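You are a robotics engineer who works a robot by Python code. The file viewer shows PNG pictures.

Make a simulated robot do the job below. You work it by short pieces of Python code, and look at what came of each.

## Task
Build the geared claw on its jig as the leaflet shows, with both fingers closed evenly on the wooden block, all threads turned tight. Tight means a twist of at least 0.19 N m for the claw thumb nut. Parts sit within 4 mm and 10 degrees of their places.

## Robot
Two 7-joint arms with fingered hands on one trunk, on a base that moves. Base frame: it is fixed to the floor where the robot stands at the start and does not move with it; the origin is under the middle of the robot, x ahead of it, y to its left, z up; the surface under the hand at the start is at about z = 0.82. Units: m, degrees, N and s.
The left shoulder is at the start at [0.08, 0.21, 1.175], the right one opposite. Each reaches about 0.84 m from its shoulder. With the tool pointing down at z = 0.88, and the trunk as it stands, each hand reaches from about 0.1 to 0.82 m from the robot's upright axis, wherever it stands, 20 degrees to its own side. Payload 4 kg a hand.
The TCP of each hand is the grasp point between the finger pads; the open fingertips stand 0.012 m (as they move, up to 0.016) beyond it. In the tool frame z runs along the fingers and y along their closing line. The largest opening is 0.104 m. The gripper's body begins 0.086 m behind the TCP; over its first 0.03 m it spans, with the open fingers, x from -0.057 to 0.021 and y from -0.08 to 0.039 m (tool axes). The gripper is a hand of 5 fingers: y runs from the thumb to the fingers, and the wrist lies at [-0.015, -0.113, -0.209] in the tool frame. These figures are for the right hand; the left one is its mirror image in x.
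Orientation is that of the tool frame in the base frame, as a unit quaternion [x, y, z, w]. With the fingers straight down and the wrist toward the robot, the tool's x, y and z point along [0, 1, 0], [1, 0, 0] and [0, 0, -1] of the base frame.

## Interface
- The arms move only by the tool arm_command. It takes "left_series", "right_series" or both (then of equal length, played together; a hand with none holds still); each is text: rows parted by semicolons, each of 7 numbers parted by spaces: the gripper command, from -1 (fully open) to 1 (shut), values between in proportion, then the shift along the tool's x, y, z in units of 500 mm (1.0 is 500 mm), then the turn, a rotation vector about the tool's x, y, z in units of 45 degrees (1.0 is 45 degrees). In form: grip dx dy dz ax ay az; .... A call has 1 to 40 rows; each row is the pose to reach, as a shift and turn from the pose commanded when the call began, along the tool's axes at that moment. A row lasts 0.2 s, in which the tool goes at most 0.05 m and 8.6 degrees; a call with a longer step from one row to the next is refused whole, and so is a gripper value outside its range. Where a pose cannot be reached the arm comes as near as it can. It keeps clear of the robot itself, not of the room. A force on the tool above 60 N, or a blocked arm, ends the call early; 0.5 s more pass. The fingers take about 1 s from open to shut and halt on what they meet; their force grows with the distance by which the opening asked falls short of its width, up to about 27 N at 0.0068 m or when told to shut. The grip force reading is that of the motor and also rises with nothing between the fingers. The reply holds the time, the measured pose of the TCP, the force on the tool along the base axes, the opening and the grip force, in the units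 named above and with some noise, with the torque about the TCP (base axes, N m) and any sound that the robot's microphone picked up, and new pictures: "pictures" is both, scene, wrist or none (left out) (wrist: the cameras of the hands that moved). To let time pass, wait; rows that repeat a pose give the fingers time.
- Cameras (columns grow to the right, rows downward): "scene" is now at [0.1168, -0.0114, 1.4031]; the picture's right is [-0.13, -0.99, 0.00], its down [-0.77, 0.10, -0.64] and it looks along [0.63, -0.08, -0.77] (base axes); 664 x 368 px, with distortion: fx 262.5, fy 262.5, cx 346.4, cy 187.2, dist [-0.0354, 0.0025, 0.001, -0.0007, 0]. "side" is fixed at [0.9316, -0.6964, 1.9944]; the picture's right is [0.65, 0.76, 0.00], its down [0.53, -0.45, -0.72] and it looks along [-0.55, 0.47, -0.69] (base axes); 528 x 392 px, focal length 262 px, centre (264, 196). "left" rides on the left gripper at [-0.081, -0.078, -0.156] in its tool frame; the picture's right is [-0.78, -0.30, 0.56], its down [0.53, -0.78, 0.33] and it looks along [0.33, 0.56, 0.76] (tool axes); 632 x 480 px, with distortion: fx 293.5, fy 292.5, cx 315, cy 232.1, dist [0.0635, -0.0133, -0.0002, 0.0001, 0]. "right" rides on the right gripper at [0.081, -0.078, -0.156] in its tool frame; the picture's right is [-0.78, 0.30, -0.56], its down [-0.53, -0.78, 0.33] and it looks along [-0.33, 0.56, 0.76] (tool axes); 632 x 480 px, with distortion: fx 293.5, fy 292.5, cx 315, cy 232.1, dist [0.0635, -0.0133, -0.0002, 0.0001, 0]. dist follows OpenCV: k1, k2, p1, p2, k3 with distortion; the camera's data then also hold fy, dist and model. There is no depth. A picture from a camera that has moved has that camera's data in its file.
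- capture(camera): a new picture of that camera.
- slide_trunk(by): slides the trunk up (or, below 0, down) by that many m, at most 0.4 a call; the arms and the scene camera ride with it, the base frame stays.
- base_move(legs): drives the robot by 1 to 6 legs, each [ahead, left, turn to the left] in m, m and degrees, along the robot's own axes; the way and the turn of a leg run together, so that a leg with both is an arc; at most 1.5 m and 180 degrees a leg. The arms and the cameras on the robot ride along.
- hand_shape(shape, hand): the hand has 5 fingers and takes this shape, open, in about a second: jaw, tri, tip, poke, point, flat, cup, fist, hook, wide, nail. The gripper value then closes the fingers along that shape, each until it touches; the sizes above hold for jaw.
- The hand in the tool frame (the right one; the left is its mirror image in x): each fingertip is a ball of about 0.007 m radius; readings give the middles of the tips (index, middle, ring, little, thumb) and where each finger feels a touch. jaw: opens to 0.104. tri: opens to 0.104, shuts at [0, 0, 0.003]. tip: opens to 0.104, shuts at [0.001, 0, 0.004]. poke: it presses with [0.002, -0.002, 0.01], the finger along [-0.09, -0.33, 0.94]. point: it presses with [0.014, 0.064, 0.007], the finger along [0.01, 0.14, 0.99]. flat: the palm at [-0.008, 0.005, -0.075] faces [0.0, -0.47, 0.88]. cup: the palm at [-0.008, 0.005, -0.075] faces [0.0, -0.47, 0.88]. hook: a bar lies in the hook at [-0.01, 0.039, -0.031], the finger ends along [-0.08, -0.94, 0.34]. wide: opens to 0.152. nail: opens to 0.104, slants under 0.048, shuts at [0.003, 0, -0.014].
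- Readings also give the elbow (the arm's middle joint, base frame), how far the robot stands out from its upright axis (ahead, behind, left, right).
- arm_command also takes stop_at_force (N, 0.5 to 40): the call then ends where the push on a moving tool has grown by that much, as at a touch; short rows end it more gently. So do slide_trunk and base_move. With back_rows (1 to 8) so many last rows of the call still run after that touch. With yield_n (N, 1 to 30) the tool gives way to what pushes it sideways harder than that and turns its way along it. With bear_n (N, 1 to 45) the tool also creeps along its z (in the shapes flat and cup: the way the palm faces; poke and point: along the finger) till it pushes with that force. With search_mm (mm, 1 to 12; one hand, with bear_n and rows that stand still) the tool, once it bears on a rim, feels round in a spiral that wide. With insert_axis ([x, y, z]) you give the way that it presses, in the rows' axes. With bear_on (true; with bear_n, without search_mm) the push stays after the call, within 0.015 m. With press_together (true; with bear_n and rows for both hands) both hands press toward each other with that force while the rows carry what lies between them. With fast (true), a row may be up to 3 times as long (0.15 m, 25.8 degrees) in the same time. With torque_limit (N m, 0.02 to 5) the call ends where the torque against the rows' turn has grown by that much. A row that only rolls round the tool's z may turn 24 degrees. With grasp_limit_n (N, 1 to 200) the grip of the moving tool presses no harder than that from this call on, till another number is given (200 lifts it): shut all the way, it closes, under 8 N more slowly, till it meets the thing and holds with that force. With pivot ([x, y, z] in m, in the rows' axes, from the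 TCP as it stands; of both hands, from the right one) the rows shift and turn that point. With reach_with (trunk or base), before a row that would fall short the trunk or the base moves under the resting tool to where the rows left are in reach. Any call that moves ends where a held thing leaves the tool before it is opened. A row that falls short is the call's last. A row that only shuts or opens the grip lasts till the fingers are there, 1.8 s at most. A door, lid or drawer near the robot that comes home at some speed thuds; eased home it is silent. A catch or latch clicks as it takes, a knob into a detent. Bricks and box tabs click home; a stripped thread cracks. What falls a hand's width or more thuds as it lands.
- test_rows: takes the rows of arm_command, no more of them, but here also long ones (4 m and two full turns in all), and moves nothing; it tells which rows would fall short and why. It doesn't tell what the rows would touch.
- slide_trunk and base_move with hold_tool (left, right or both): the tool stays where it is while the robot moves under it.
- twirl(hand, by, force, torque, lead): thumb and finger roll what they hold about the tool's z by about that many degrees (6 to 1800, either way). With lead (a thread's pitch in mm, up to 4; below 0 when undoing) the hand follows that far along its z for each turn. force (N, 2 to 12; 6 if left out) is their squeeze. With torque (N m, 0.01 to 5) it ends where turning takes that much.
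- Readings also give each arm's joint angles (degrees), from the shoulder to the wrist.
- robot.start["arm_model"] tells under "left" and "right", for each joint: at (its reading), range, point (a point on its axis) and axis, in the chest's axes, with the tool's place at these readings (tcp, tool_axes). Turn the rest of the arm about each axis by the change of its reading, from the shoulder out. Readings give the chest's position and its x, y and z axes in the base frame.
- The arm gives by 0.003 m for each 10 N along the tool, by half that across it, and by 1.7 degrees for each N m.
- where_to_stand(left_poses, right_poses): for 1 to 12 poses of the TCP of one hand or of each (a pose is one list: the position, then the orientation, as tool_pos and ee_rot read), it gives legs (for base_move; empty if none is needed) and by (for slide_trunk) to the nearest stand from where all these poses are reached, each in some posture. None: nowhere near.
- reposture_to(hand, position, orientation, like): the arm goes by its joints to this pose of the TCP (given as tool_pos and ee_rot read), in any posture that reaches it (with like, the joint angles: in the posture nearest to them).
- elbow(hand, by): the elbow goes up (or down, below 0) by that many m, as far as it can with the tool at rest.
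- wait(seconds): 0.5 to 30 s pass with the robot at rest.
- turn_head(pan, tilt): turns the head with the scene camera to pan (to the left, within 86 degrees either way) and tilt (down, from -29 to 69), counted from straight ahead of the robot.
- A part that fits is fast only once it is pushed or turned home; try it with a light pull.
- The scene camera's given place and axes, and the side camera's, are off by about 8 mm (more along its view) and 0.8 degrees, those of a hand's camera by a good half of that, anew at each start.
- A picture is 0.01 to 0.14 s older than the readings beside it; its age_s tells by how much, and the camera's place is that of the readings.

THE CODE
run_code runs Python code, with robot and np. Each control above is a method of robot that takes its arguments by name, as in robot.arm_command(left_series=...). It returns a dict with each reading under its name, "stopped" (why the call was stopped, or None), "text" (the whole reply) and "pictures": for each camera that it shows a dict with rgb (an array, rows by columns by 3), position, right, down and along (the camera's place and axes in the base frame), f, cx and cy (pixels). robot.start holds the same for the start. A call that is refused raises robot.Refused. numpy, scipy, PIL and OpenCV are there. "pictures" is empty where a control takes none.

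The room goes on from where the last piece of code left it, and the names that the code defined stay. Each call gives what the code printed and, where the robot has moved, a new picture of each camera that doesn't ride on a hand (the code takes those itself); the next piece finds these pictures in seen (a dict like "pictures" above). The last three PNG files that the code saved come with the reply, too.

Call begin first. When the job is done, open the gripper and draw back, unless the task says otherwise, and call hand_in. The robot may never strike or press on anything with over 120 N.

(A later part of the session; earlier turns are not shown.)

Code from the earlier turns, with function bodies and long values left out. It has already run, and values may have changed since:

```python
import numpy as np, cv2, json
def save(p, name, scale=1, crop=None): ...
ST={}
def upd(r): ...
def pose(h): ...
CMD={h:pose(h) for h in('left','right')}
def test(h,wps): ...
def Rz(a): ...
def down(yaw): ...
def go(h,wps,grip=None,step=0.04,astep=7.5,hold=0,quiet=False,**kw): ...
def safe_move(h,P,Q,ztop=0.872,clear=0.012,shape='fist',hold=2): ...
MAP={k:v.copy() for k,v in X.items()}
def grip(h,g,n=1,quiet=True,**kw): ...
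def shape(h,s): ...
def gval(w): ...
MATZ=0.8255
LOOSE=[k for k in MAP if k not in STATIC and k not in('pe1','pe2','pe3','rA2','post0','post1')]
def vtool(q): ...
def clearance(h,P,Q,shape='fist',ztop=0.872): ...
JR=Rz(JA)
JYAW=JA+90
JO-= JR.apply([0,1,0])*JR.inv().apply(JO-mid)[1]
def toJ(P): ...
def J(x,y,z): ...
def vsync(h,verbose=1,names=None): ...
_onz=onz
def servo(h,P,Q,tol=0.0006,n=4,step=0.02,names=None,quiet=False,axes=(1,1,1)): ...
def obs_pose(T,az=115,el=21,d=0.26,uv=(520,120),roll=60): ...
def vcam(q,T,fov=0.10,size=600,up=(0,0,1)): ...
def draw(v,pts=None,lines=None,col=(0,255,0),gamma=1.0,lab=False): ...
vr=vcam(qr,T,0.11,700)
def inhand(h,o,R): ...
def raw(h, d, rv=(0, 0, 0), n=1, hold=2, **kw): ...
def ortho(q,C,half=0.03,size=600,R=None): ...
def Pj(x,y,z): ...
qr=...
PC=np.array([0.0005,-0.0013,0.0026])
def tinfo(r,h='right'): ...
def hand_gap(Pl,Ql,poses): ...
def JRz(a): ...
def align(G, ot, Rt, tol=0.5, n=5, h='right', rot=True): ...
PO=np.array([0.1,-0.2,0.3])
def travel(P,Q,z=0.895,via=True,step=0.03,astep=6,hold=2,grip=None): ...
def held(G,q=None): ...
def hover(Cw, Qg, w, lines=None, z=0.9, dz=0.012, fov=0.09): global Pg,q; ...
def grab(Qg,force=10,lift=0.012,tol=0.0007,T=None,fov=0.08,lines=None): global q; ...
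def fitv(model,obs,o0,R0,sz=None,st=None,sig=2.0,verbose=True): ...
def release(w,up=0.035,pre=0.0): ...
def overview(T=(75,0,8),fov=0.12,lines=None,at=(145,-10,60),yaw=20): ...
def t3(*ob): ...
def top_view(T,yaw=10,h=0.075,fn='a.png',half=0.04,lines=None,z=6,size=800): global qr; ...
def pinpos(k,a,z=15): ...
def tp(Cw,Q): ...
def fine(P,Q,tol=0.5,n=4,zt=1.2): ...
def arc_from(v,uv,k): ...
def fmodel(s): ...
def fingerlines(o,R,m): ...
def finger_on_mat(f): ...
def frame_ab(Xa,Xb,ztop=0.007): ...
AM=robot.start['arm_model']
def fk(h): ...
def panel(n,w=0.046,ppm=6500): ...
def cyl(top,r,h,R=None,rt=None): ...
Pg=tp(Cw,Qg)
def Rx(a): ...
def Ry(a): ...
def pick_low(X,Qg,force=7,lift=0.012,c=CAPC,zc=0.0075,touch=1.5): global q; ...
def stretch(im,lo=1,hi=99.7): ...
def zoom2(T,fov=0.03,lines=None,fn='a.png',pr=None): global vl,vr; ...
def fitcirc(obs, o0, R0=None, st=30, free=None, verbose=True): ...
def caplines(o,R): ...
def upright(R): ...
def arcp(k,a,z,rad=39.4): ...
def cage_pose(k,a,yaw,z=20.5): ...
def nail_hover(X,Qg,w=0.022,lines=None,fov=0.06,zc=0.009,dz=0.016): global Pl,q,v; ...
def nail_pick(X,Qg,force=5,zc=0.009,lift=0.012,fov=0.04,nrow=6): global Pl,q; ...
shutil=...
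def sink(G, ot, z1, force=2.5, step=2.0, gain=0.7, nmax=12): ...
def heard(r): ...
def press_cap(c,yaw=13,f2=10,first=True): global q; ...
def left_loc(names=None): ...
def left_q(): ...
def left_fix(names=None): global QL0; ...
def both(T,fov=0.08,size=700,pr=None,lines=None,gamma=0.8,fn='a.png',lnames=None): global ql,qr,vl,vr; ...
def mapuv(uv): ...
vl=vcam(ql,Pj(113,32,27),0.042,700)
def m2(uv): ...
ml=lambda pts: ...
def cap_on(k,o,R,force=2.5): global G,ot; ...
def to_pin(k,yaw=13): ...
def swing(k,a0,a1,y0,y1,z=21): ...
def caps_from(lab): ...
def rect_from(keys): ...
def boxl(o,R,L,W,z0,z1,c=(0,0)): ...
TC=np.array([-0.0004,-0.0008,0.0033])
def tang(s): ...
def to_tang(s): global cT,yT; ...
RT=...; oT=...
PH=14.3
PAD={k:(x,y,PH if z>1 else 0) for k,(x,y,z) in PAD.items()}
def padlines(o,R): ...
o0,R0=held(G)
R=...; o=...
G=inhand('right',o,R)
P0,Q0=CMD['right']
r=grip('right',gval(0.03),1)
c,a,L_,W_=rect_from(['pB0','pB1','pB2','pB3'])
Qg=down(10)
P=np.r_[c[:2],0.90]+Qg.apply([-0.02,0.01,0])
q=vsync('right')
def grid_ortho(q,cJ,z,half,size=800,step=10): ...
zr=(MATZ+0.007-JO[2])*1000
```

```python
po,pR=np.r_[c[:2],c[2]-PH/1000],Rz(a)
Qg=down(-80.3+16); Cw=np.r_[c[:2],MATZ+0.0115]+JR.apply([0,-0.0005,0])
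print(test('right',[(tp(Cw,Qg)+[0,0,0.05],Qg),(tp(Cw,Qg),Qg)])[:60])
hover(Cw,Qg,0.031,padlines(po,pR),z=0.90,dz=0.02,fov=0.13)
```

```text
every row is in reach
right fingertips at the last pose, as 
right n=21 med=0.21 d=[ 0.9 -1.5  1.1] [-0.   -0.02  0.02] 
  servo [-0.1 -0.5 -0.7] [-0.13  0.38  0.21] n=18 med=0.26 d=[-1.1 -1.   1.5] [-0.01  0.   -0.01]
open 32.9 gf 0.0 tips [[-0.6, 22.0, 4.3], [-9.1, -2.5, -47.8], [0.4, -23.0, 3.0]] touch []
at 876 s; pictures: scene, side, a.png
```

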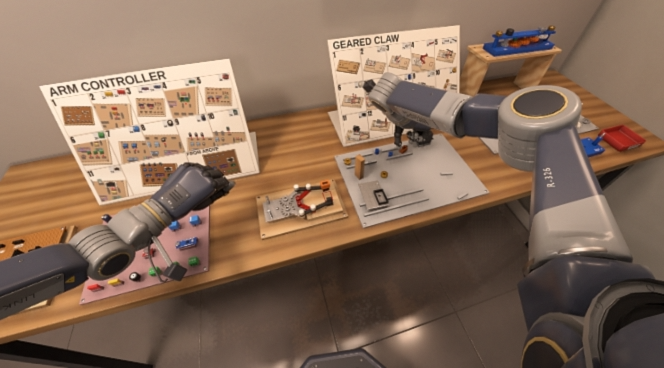

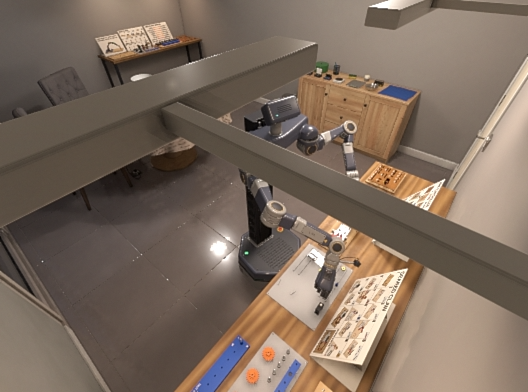

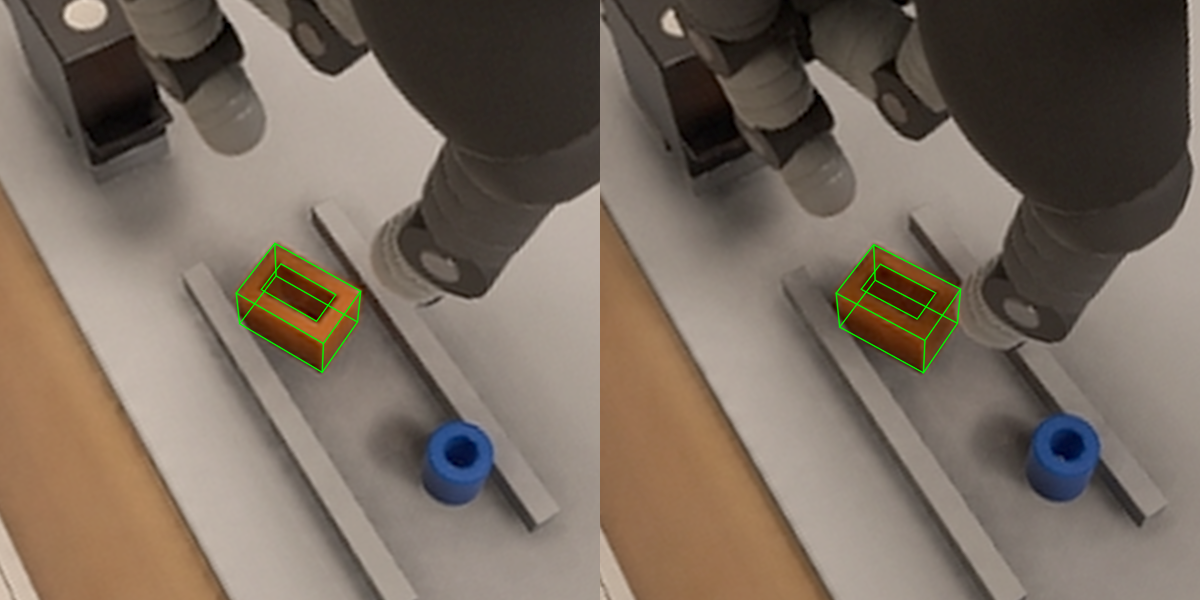

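```python
grab(Qg,7,lift=0.016,fov=0.08,lines=padlines(po,pR))
```

```text
off [-0.8  0.8  1. ] []
off [-0.  -0.3  0. ]
open 18.3 gf 6.4 tips [[-0.1, 15.1, 4.0], [-8.8, -3.0, -55.0], [-0.1, -17.2, 3.2]] touch ['right_touch: [[-0.0003, 0.0108, 0.004], -, -, -, [0.0012, -0.0107, 0.0026]]']
open 18.3 gf 6.9 tips [[0.4, 15.6, 4.6], [-7.5, -1.9, -58.8], [-0.1, -17.2, 3.2]] touch ['right_touch: [[-0.0001, 0.0105, 0.004], -, -, -, [0.0005, -0.0107, 0.004]]'] [0.11, -0.17, 0.12]
at 884 s; pictures: scene, side, a.png
```

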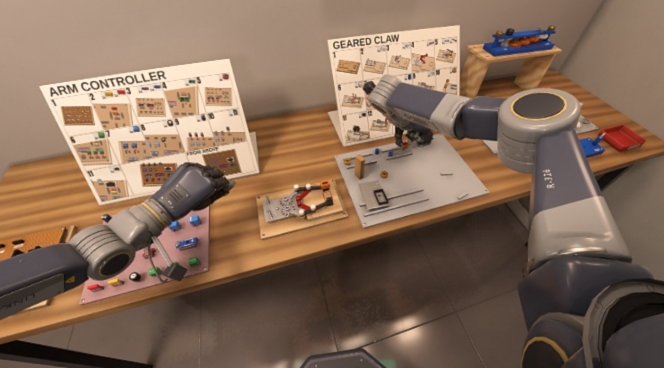

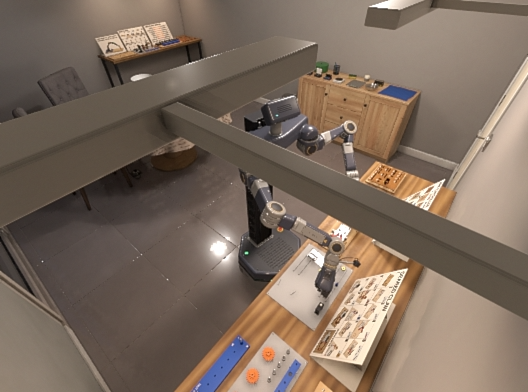

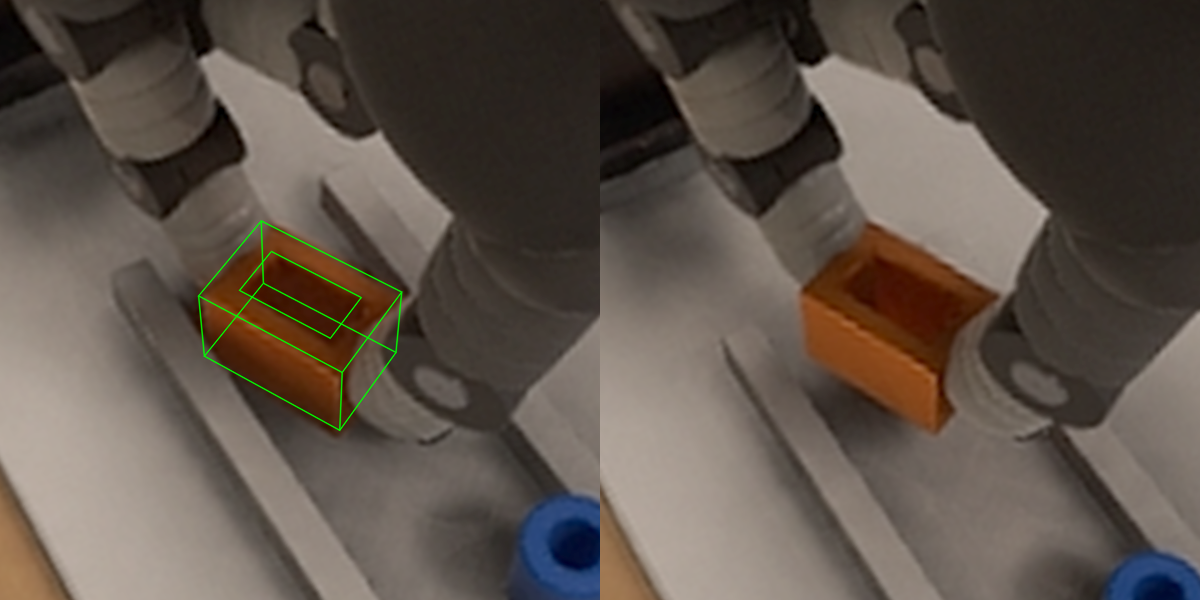

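```python
zg=Pg[2]
P=np.array([0.590,-0.140,zg+0.005]); Q=down(-80)
travel(P,Q,z=0.865,step=0.02)
q=vsync('right')
r=raw('right',np.array([0,0,-0.008]),n=12,hold=0,stop_at_force=2); print(r['stopped'] and 'stop',r['right_force'],tinfo(r))
q=vsync('right'); print(CMD['right'][0],zg)
release(0.032,up=0.045)
shape('right','tri')
c=np.array([0.590,-0.140,0.8412]); a=-80+9
po,pR=np.r_[c[:2],c[2]-PH/1000],Rz(a)
Qg=down(a+90); Cw=np.r_[c[:2],MATZ+0.0105]+Qg.apply(np.r_[PC[:2]-TC[:2],0])
r=grip('right',gval(0.03),1)
go('right',[(tp(Cw,Qg)+[0,0,0.035],Qg)],hold=2,quiet=True,astep=6)
q=vsync('right'); v=vcam(q,c,0.06,700); save(np.hstack([draw(v),draw(v,None,padlines(po,pR))]),'a.png')
```

```text
right n=4 med=0.31 d=[ 0.1 -2.7  1.1] [-0.03 -0.04 -0.01] 
stop [0.1, -0.8, 0.2] open 17.9 gf 6.7 tips [[-0.4, 14.9, 3.8], [-7.5, -1.9, -58.8], [-0.1, -17.2, 3.2]] touch ['right_touch: [[-0.0001, 0.0104, 0.004], -, -, -, [0.0009, -0.0112, 0.003]]']
right n=5 med=0.28 d=[0.2 0.1 0.8] [-0.02 -0.04  0.03] 
[ 0.59   -0.1409  0.8405] 0.8402999999999999
open 31.2 gf 0.1 tips [[0.0, 22.8, 4.9], [-7.7, -3.2, -48.6], [-0.9, -23.3, 2.7]] touch [] [0.03, 0.06, 0.17]
right n=21 med=0.23 d=[ 0.3  0.6 -0.6] [-0.07 -0.04 -0.1 ]
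at 899 s; pictures: scene, side, a.png
```

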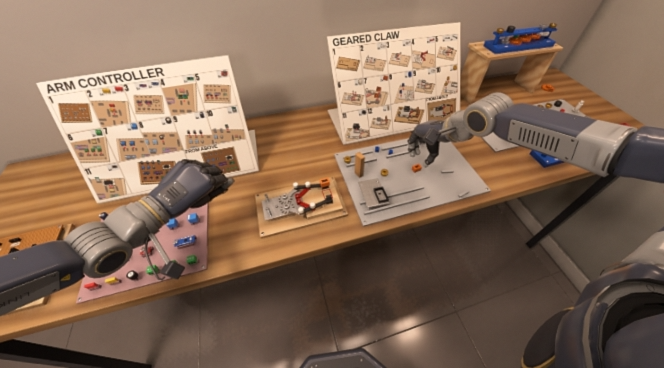

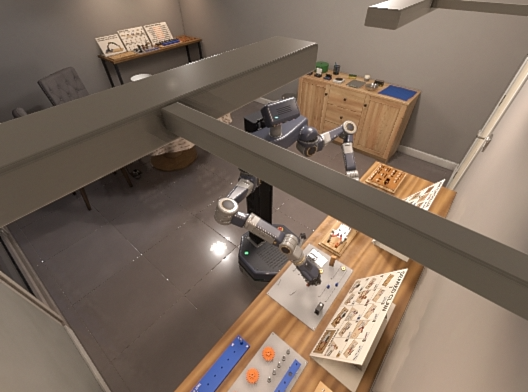

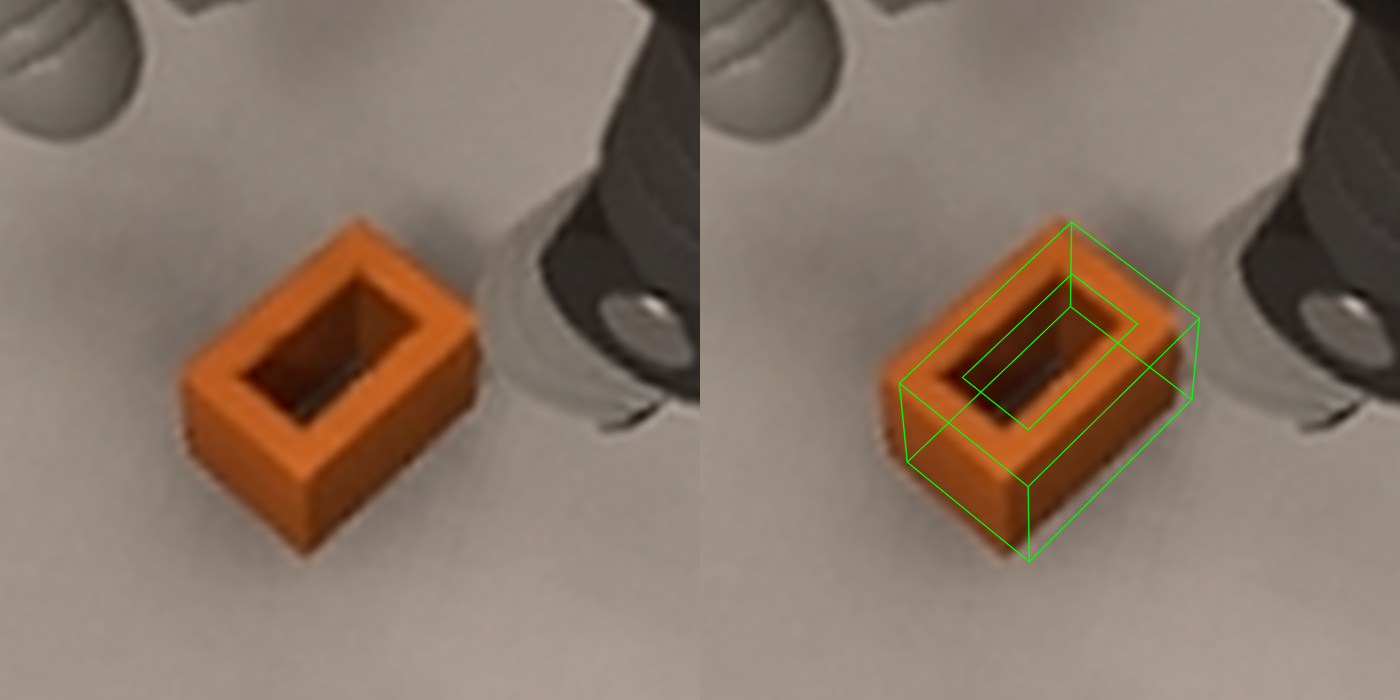

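```python
for k,uv in zip(['pB0','pB1','pB2','pB3'],[(180,380),(360,215),(480,316),(306,480)]): MAP[k]=_onz(v,uv,0.8412)
c,a,L_,W_=rect_from(['pB0','pB1','pB2','pB3']); print(c,a,L_,W_, ST['chest position'],pose('left')[0])
po,pR=np.r_[c[:2],c[2]-PH/1000],Rz(a)
Qg=down(a+90); Cw=np.r_[c[:2],MATZ+0.0105]+Qg.apply(np.r_[PC[:2]-TC[:2],0]); Pg=tp(Cw,Qg)
q=servo('right',Pg+[0,0,0.017],Qg,tol=0.0008,n=3)
grab(Qg,8,lift=0.014,fov=0.06); shutil.copy('a.png','b.png')
Gp0=(Qg.inv().apply(po-Pg),Qg.inv()*pR)
cT,yT,_=tang('B'); Q=down(JYAW); P=np.r_[cT[:2],Pj(0,0,50)[2]]+JR.apply([0.013,0.010,0])-Q.apply(Gp0[0])
r=travel(P,Q,z=0.905); print(tinfo(r))
both(cT,0.05); CMD['right']=vtool(qr); zoom2(cT+[0,0,-0.004],0.04)
```

```text
[ 0.5911 -0.1389  0.8412] -71.72261146564244 0.022295188854569107 0.014564170359988172 [0.0019, 0.1449, 1.1445] [0.5188 0.3451 0.9411]
  servo [-0.8  0.8 -2.1] [ 0.14 -0.02 -0.02] n=22 med=0.45 d=[-0.3  0.5 -0.5] [-0.    0.08 -0.04]
  servo [ 0.  -0.6  0.4] [-0.41  0.05  0.02] n=22 med=0.51 d=[ 0.8  1.2 -0.9] [-0.    0.01 -0.05]
off [-0.4  0.8  0.3] []
open 11.7 gf 8.5 tips [[9.5, 11.0, 4.7], [-8.3, 10.7, 3.8], [0.0, -14.9, 2.7]] touch ['right_touch: [[0.0083, 0.006, 0.0042], [-0.0077, 0.0053, 0.0041], -, -, [0.0007, -0.0095, 0.0031]]']
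open 11.7 gf 8.0 tips [[9.5, 11.0, 4.7], [-9.3, 10.1, 3.4], [0.0, -14.9, 2.7]] touch ['right_touch: [[0.0096, 0.0058, 0.0043], [-0.008, 0.0049, 0.004], -, -, [-0.0001, -0.0091, 0.0026]]'] [0.28, -0.23, -0.08]
open 11.7 gf 7.8 tips [[9.5, 11.0, 4.7], [-9.3, 10.1, 3.4], [0.0, -14.9, 2.7]] touch ['right_touch: [[0.0093, 0.0055, 0.0039], [-0.008, 0.0048, 0.0048], -, -, [-0.0004, -0.009, 0.0024]]']
right n=19 med=0.30 d=[-0.7  0.  -0.5] [-0.04 -0.02 -0.09] 
left fixed: n=12 med err [ 0.01 -0.03]
tool J [161.4 -11.3  63.7]
at 911 s; pictures: scene, side, b.png, a.png
```

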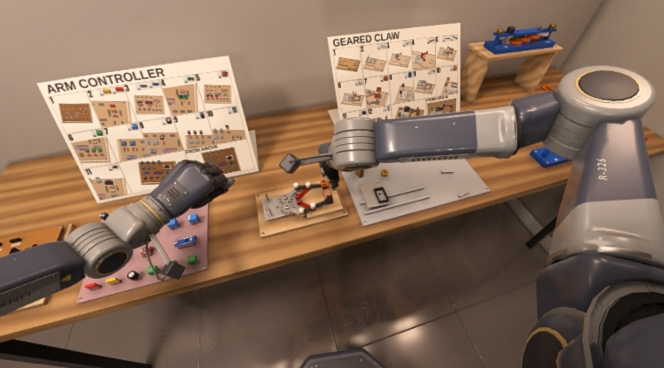

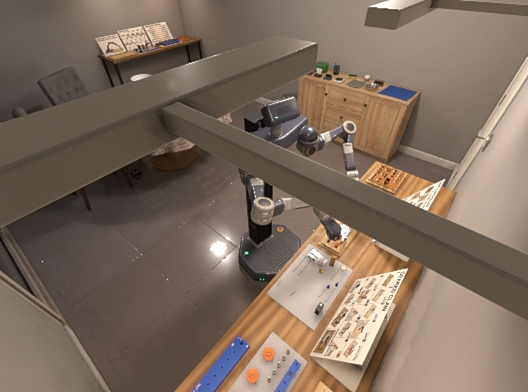

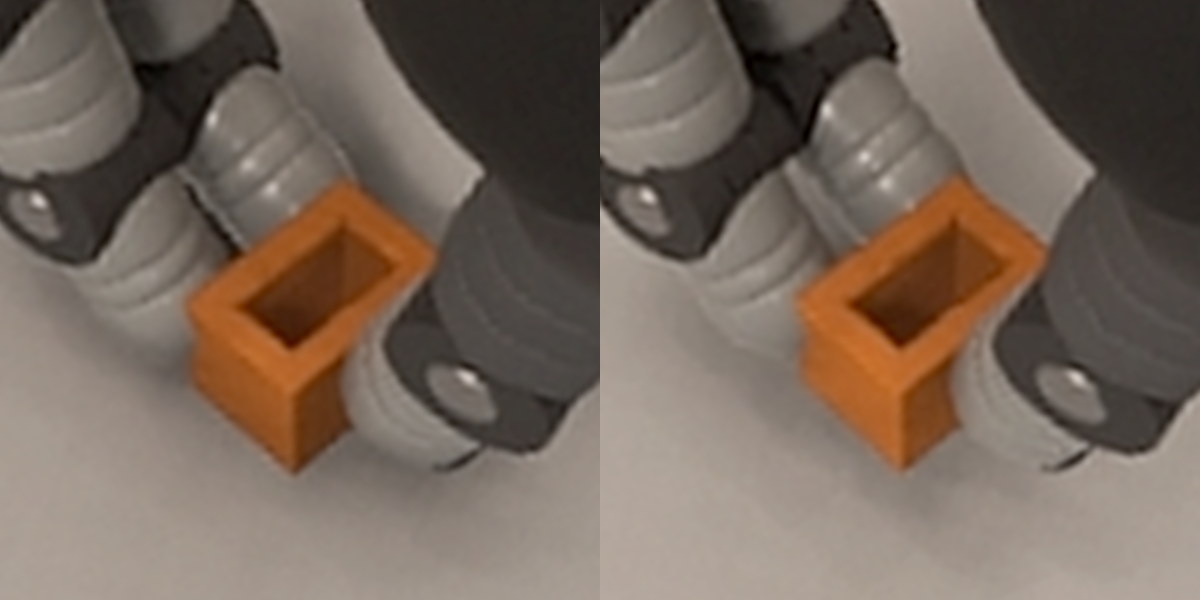

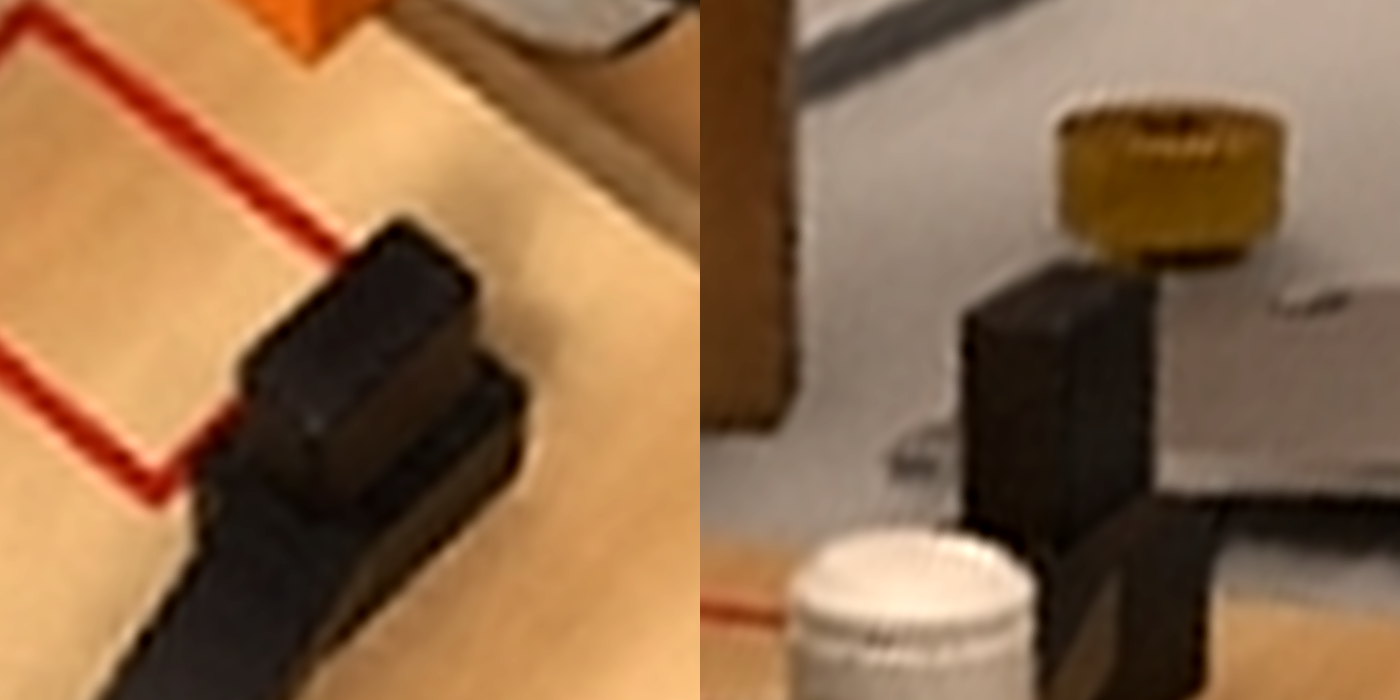

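```python
TNG={'tNW':(-6.5,3.2,0),'tNE':(6.5,3.2,0),'tSE':(6.5,-3.2,0),'tSW':(-6.5,-3.2,0),'bSW':(-6.5,-3.2,-13.3),'bNW':(-6.5,3.2,-13.3),'bSE':(6.5,-3.2,-13.3)}
oT,RT=fitv(TNG,[(vr,{'tNW':(237,370),'tNE':(402,213),'tSE':(480,280),'tSW':(316,433)}),(vl,{'tNW':(262,315),'tSW':(362,328),'tSE':(458,272),'tNE':(365,260),'bNW':(260,525),'bSE':(455,500)})],cT,JR,sig=3,st=1)
zoom2(cT+[0,0,-0.004],0.04,boxl(oT,RT,13,6.4,-13.3,0),fn='b.png')
yaw=(JR.inv()*RT).as_euler('ZYX',degrees=True)[0]; Rt=JRz((yaw-0.2)/2)
G=(Gp0[0]+[0,-0.001,0],Gp0[1])
if abs((Rt*held(G)[1].inv()).magnitude())>1.5: G=(G[0],G[1]*Rz(180))
q,e=align(G,oT+[0,0,0.005],Rt,tol=0.8,n=3)
both(cT,0.05); CMD['right']=vtool(qr); zoom2(oT+[0,0,0.005],0.045)
```

```text
fit P [150.2 -24.5  25.8] ypr [-3.1 -0.6  0.6] sd [0.1 0.1 0.1] [0.6 0.6 0.6] res [2, -9, 0, 2, 2, 6, 3, 2, -2, -3, 1, -3, 0, 1, -8, 1, -1, 13, 0, -6]
  align [11.5 11.7 20.1] [ 0.2 -0.1  1.6] 19
  align [ 0.2 -2.2 -1.7] [-0.5 -0.1  0.1] 19
  align [-0.  -0.6  0.1] [-0.5 -0.1  0.1] 19
right n=19 med=0.34 d=[ 0.4 -0.2 -1. ] [ 0.    0.01 -0.04] 
left fixed: n=13 med err [ 0.04 -0.06]
tool J [149.9 -23.5  43.6]
at 913 s; pictures: scene, side, b.png, a.png
```

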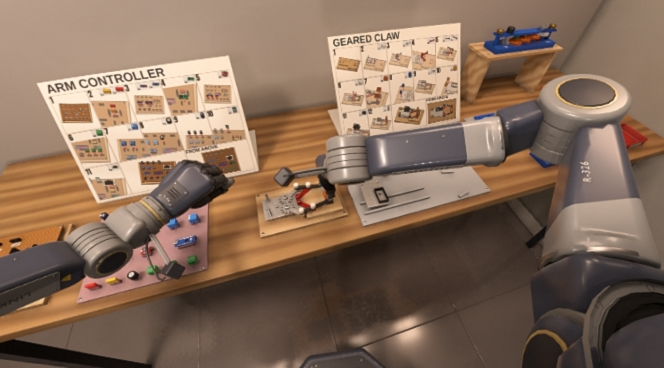

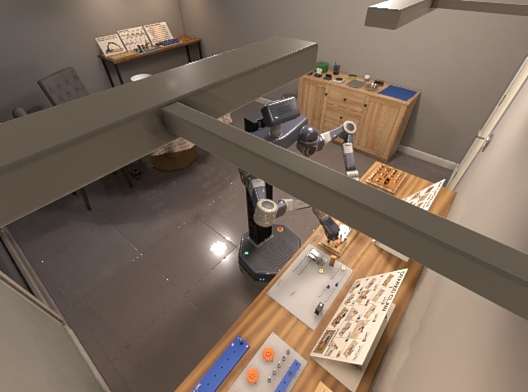

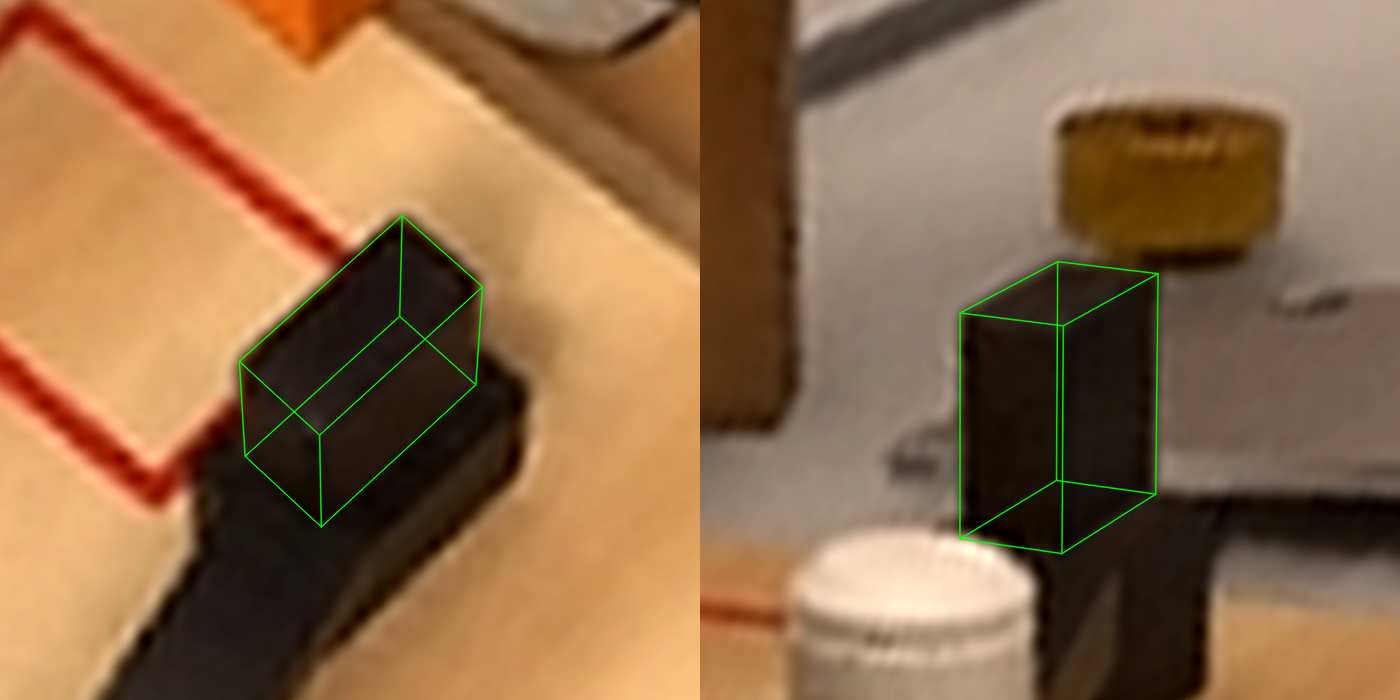

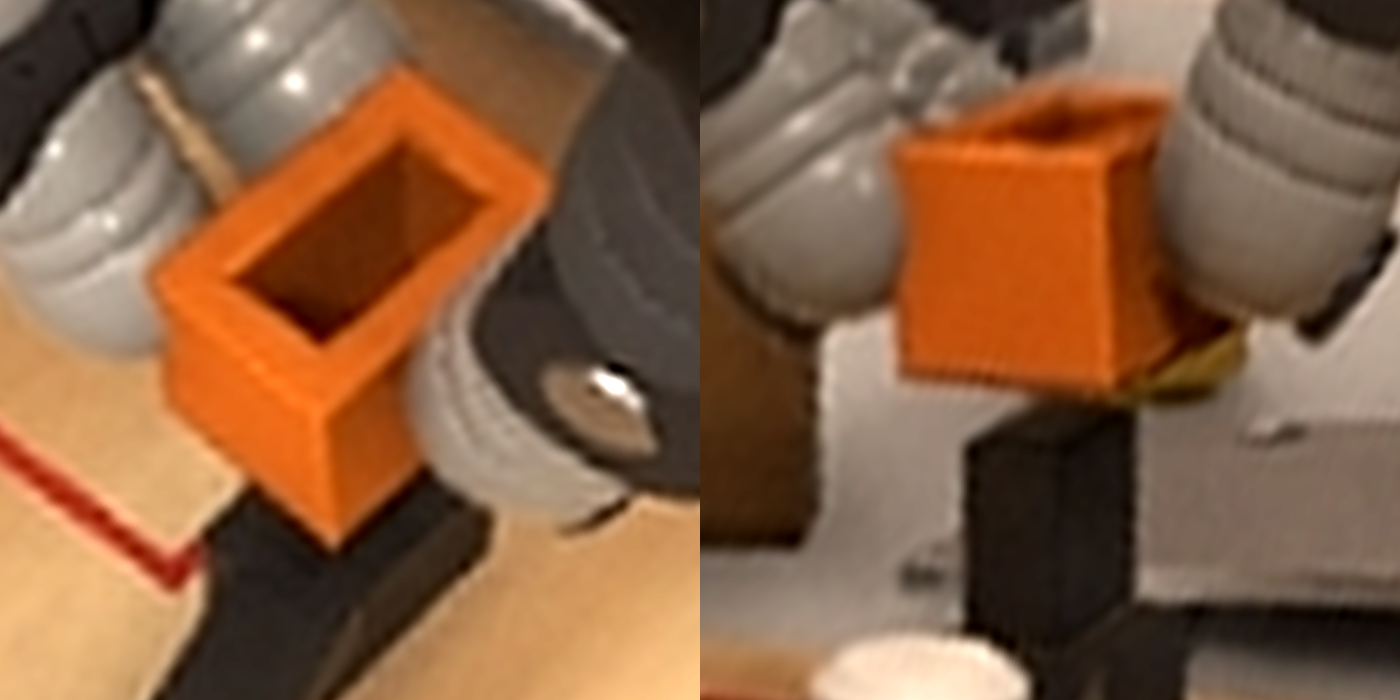

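```python
o0,R0=held(G)
o,R=fitv(PAD,[(vr,{'tNW':(150,278),'tNE':(400,64),'tSE':(560,188),'tSW':(325,412),'bNW':(162,405),'bSW':(333,550),'sNW':(230,277),'sNE':(405,135),'sSE':(490,203),'sSW':(322,347)}),
  (vl,{'tNW':(194,148),'tSW':(408,165),'bNW':(198,375),'bSW':(413,395),'tNE':(368,80)})],o0,R0,sig=3)
G=inhand('right',o,R); print(toJ(oT)-PO)
zoom2(oT+[0,0,0.005],0.045,padlines(o,R)+boxl(oT,RT,13,6.2,-13.3,0),fn='b.png')
q,e=align(G,oT+[0,0,0.003],JRz(-2.2),tol=0.7,n=2)
q,e=align(G,oT+[0,0,0.002],R,tol=0.5,n=5,rot=False)
ok=sink(G,oT,12.6,force=3)
if ok:
    r=grip('right',1,2,grasp_limit_n=14); print(tinfo(r))
    r=raw('right',np.array([0,0,-0.008]),n=16,hold=0,stop_at_force=12); print(r['stopped'] and 'stop',r['right_force'],heard(r),tinfo(r))
both(cT,0.05); CMD['right']=vtool(qr); zoom2(oT+[0,0,-0.004],0.055,padlines(*held(G)))
```

```text
fit P [149.7 -26.7  31.7] ypr [-3.9 -2.  -1.1] sd [0.1 0.1 0.1] [0.5 0.5 0.4] res [-3, 3, 1, 0, 19, 8, -1, 13, 6, 1, 2, -5, 7, -3, -6, -1, 0, 0, 6, 0, -6, 1, -4, -1, -1, -3, -2, -3, -25, 2]
[150.1993 -24.543   25.8181]
  align [-0.5 -2.2  2.9] [-1.2 -1.9 -1.7] 19
  align [-0.4 -1.  -0.5] [ 0.1  0.1 -0. ] 19
  align [-0.1 -0.2  0.2] [ 0.1  0.1 -0.1] 20
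  align [-0.1 -0.2  1.2] [1.2 2.  1.7] 20
  sink [-0.1 -0.2] 29.0 [ 0.4  0.7 -0.8] []
  sink [1.2 0.1] 26.9 [ 0.7  0.6 -0.2] []
  sink [-0.4  0.4] 25.5 [ 0.2 -0.5  0.7] []
  sink [0.3 0.8] 23.6 [-0.1 -0.4 -0.7] []
  sink [-0.2  0.6] 21.3 [-0.1  0.7 -1. ] []
  sink [-0.  -0.5] 19.5 [-1.3  0.6 -0.3] []
  sink [ 0.3 -0.8] 17.3 [-0.1  0.4  0.7] []
  sink [-0.  -0.9] 15.7 [ 0.4 -1.   0. ] []
  sink [0.7 0.2] 13.5 [ 0.7 -0.3  0.2] []
  sink [0.2 0.3] 12.8 done
open 11.7 gf 13.8 tips [[8.3, 11.0, 4.2], [-9.1, 9.5, 4.4], [0.0, -13.8, 2.3]] touch ['right_touch: [[0.0094, 0.0063, 0.0046], [-0.0085, 0.0044, 0.0045], -, -, [-0.0005, -0.0088, 0.0035]]']
stop [-0.3, -0.1, 2.4] ['heard: snap'] open 11.9 gf 14.1 tips [[8.3, 11.0, 4.2], [-9.1, 9.5, 4.4], [0.0, -15.2, 1.8]] touch ['right_touch: [[0.0087, 0.0057, 0.0044], [-0.0089, 0.0041, 0.0032], -, -, [0.0001, -0.0089, 0.0019]]']
right n=18 med=0.33 d=[-0.6  0.5 -0.4] [ 0.06 -0.02 -0.06] 
left fixed: n=13 med err [0.11 0.02]
tool J [150.1 -19.7  23.6]
at 929 s; pictures: scene, side, b.png, a.png
```

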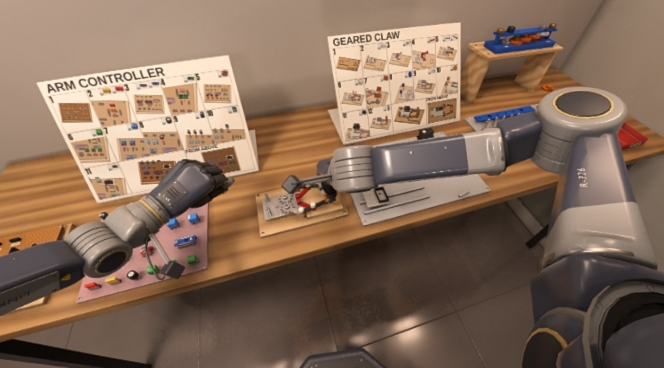

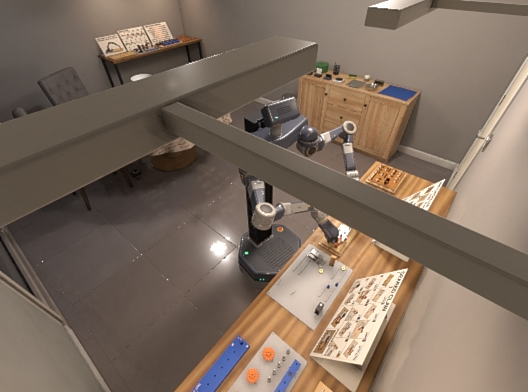

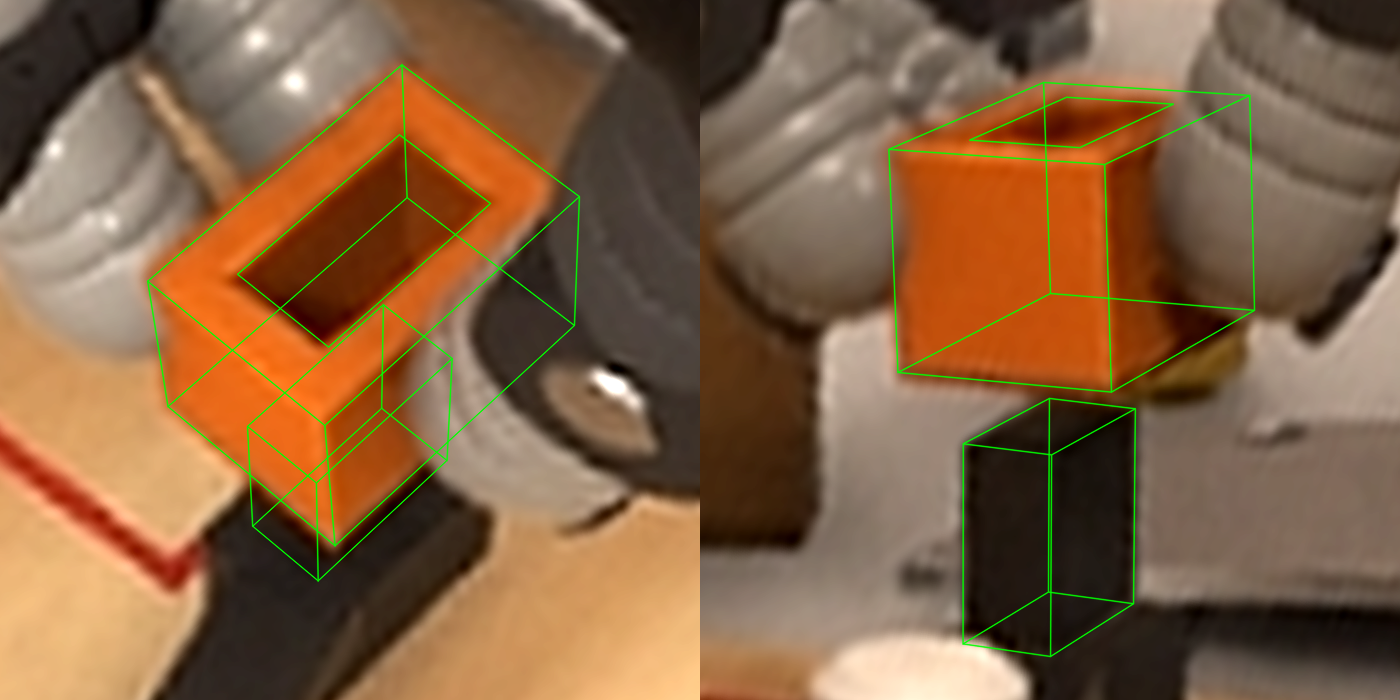

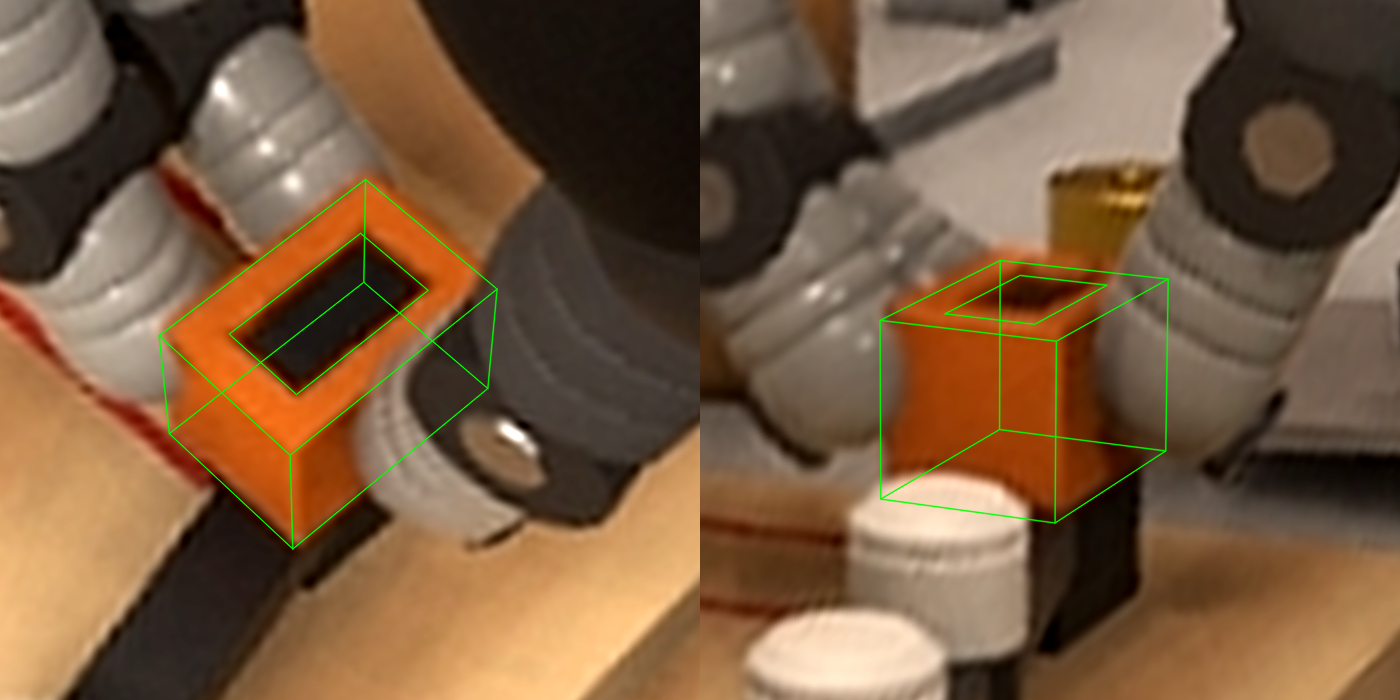

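```python
r=grip('right',1,1,grasp_limit_n=5)
r=raw('right',JR.apply([-0.002,-0.0025,0.0005]),n=5,hold=1,stop_at_force=4); print(r['stopped'],r['right_force'])
release(0.023,up=0.045)
overview(T=(110,0,10),fov=0.15,at=(185,-10,75),yaw=13)
poses=[(Pj(6,y,z),down(JYAW+yw)) for y in(-22,22) for z in(15,60) for yw in(0,13,30)]
for az,el,d in [(125,18,0.28),(115,18,0.26),(110,15,0.25),(100,15,0.24),(90,15,0.24),(135,15,0.26),(145,15,0.24),(125,12,0.26)]:
    Pl,Ql=obs_pose(J(6,0,25),az=az,el=el,d=d); print(az,el,d,round(hand_gap(Pl,Ql,poses),3),round(clearance('left',Pl,Ql,ztop=0.858),3),test('left',[(Pl,Ql)])[:30])
```

```text
None [-0.1, -0.8, 1.4]
open 24.0 gf 0.1 tips [[9.2, 18.1, 3.7], [-8.3, 17.5, 3.8], [-1.3, -19.8, 2.5]] touch [] [0.12, -0.19, 0.61]
right n=13 med=0.31 d=[ 1.1  0.8 -0.5] [-0.04  0.06  0.01] 
left fixed: n=13 med err [0.08 0.02]
tool J [187.4  -8.4  73.2]
125 18 0.28 0.054 0.054 left hand would fall short: ro
115 18 0.26 0.043 0.048 left hand would fall short: ro
110 15 0.25 0.033 0.034 left hand would fall short: ro
100 15 0.24 0.023 0.018 left hand would fall short: ro
90 15 0.24 0.02 -0.001 left hand would fall short: ro
135 15 0.26 0.035 0.037 every row is in reach
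left fin
145 15 0.24 0.017 0.032 every row is in reach
left fin
125 12 0.26 0.048 0.024 every row is in reach
left fin
at 936 s; pictures: scene, side, a.png
```

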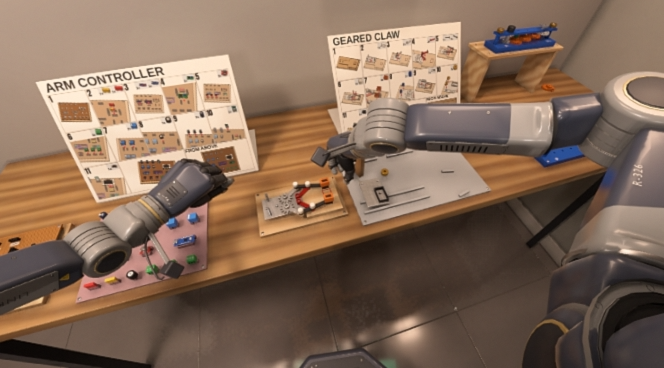

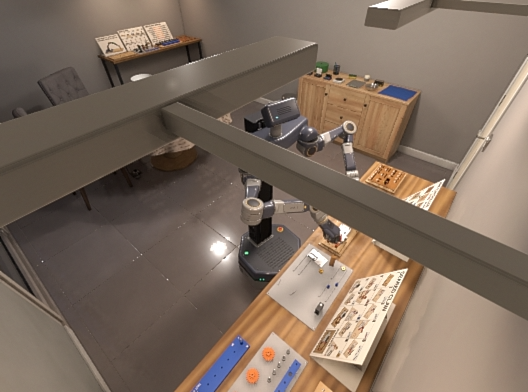

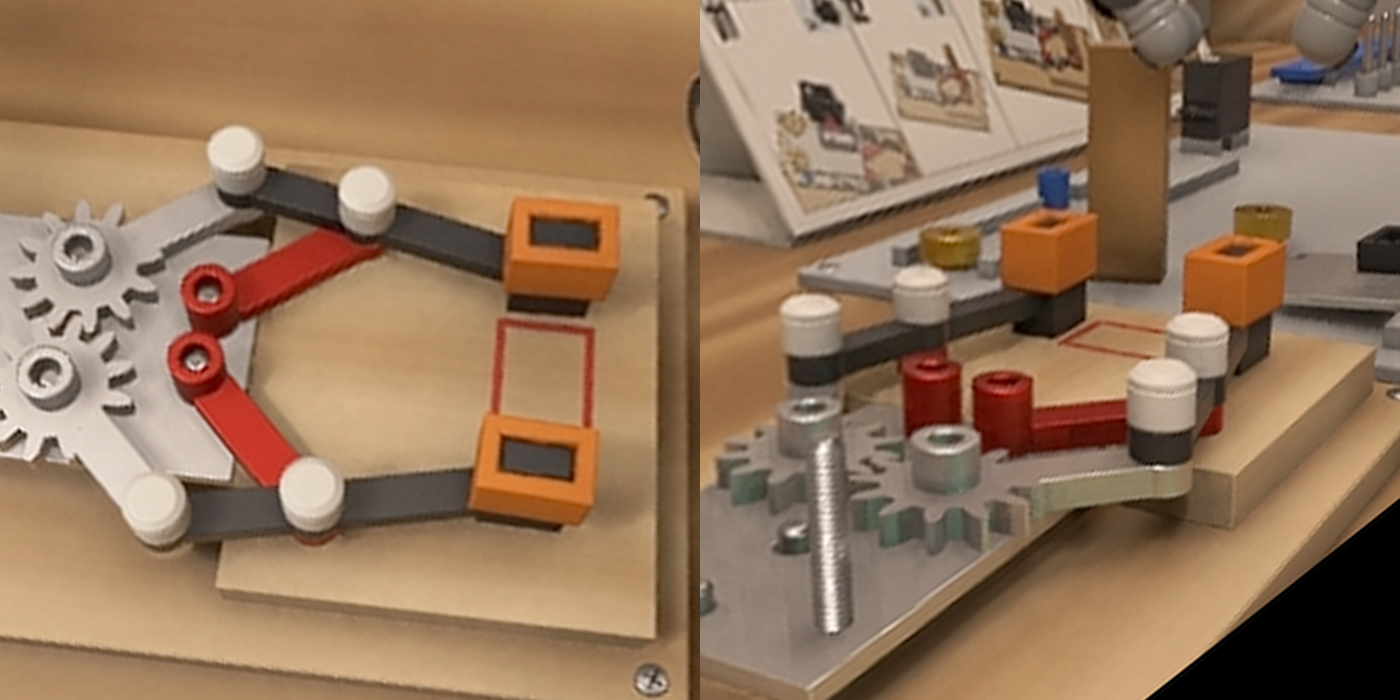

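```python
print(ST['left_joint angles'],ST['left_elbow'],AM['left']['range'])
poses=[(Pj(6,y,z),down(JYAW+yw)) for y in(-22,22) for z in(15,60) for yw in(-5,13,30)]
for az,el,d,ro in [(130,16,0.28,60),(135,16,0.29,60),(135,18,0.29,60),(130,14,0.28,60),(125,14,0.28,60),(125,16,0.28,45),(125,16,0.28,75),(140,15,0.29,60)]:
    Pl,Ql=obs_pose(J(6,0,25),az=az,el=el,d=d,roll=ro); print(az,el,d,ro,round(hand_gap(Pl,Ql,poses),3),round(clearance('left',Pl,Ql,ztop=0.858),3),test('left',[(Pl,Ql)])[:150].replace('\n',' '))
```

```text
[75.4, 92.0, -124.5, 107.4, -111.6, -28.7, 160.8] [0.1401, 0.647, 1.1641] [[-107.0, 107.0], [-66.0, 124.0], [-147.0, 147.0], [2.0, 147.0], [-164.0, 164.0], [-115.0, 115.0], [-172.0, 172.0]]
130 16 0.28 60 0.04 0.047 every row is in reach left fingertips at the last pose, as now bent (base frame): [[0.466, 0.454, 0.976], [0.473, 0.466, 0.981], [0.477, 0.479, 0.99],
135 16 0.29 60 0.04 0.049 every row is in reach left fingertips at the last pose, as now bent (base frame): [[0.443, 0.457, 0.978], [0.449, 0.47, 0.984], [0.451, 0.483, 0.993],
135 18 0.29 60 0.037 0.057 every row is in reach left fingertips at the last pose, as now bent (base frame): [[0.446, 0.454, 0.984], [0.452, 0.467, 0.99], [0.454, 0.48, 0.999], 
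130 14 0.28 60 0.042 0.037 every row is in reach left fingertips at the last pose, as now bent (base frame): [[0.464, 0.457, 0.97], [0.471, 0.469, 0.975], [0.474, 0.482, 0.984],
125 14 0.28 60 0.049 0.037 left hand would fall short: row 1 (row 1: the arm would meet the robot's body; short by 0.026 m and 1.0 degrees; another posture of the arm reaches th
125 16 0.28 45 0.068 0.022 left hand would fall short: row 1, 2 (row 1: the arm would meet the robot's body; short by 0.006 m and 1.0 degrees; another posture of the arm reaches
125 16 0.28 75 0.027 0.047 every row is in reach left fingertips at the last pose, as now bent (base frame): [[0.471, 0.44, 0.998], [0.478, 0.45, 1.007], [0.482, 0.461, 1.018], 
140 15 0.29 60 0.04 0.045 every row is in reach left fingertips at the last pose, as now bent (base frame): [[0.425, 0.453, 0.975], [0.43, 0.466, 0.981], [0.431, 0.479, 0.99],
at 936 s; pictures: scene, side
```

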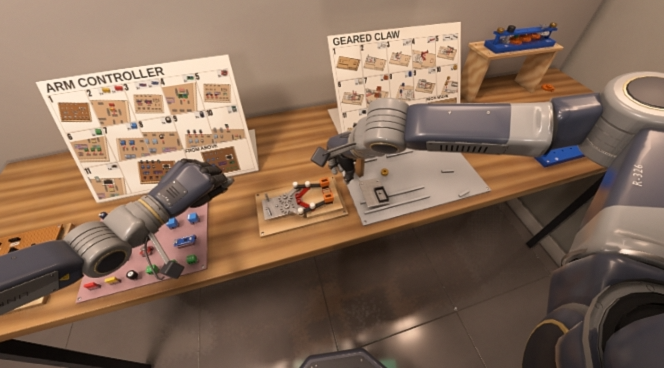

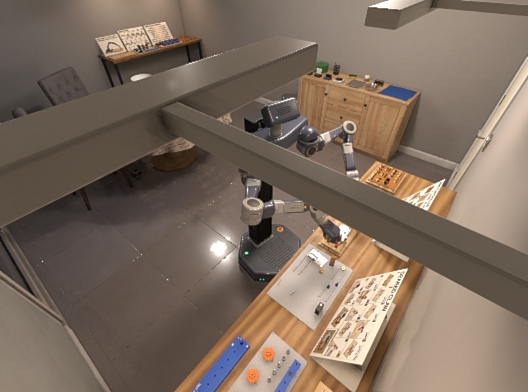

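```python
Pl,Ql=obs_pose(J(6,0,25),az=130,el=16,d=0.28); CMD['left']=pose('left'); safe_move('left',Pl,Ql,ztop=0.858)
r=upd(robot.wait(seconds=0.5))
left_fix()
P0,Q0=CMD['right']; shape('right','tip'); r=grip('right',gval(0.02),1)
overview(T=(10,0,20),fov=0.085,at=(70,10,80),yaw=13)
```

```text
left n=19 med=0.23 d=[ 0.8 -1.   0.1] [-0.03  0.03  0.1 ] {'jFL': 0.2, 'mFL': 0.8, 'L1': 0.6, 'L2': 0.2, 'L5': 0.3, 'L6': 0.1, 'L7': 0.0, 'L8': 0.3, 'L9': 0.2, 'L10': 0.1, 'L11': 0.2, 'L12': 0.4, 'L13': 0.5, 'L14': 0.1, 'L15': 0.2, 'L16': 0.4, 'L19': 0.2, 'L20': 0.2, 'L21': 0.3}
right n=7 med=0.15 d=[ 0.3  0.7 -1.4] [-0.    0.04 -0.02] 
left fixed: n=10 med err [-0.12  0.16]
tool J [69.9  6.  81.1]
at 943 s; pictures: scene, side, a.png
```

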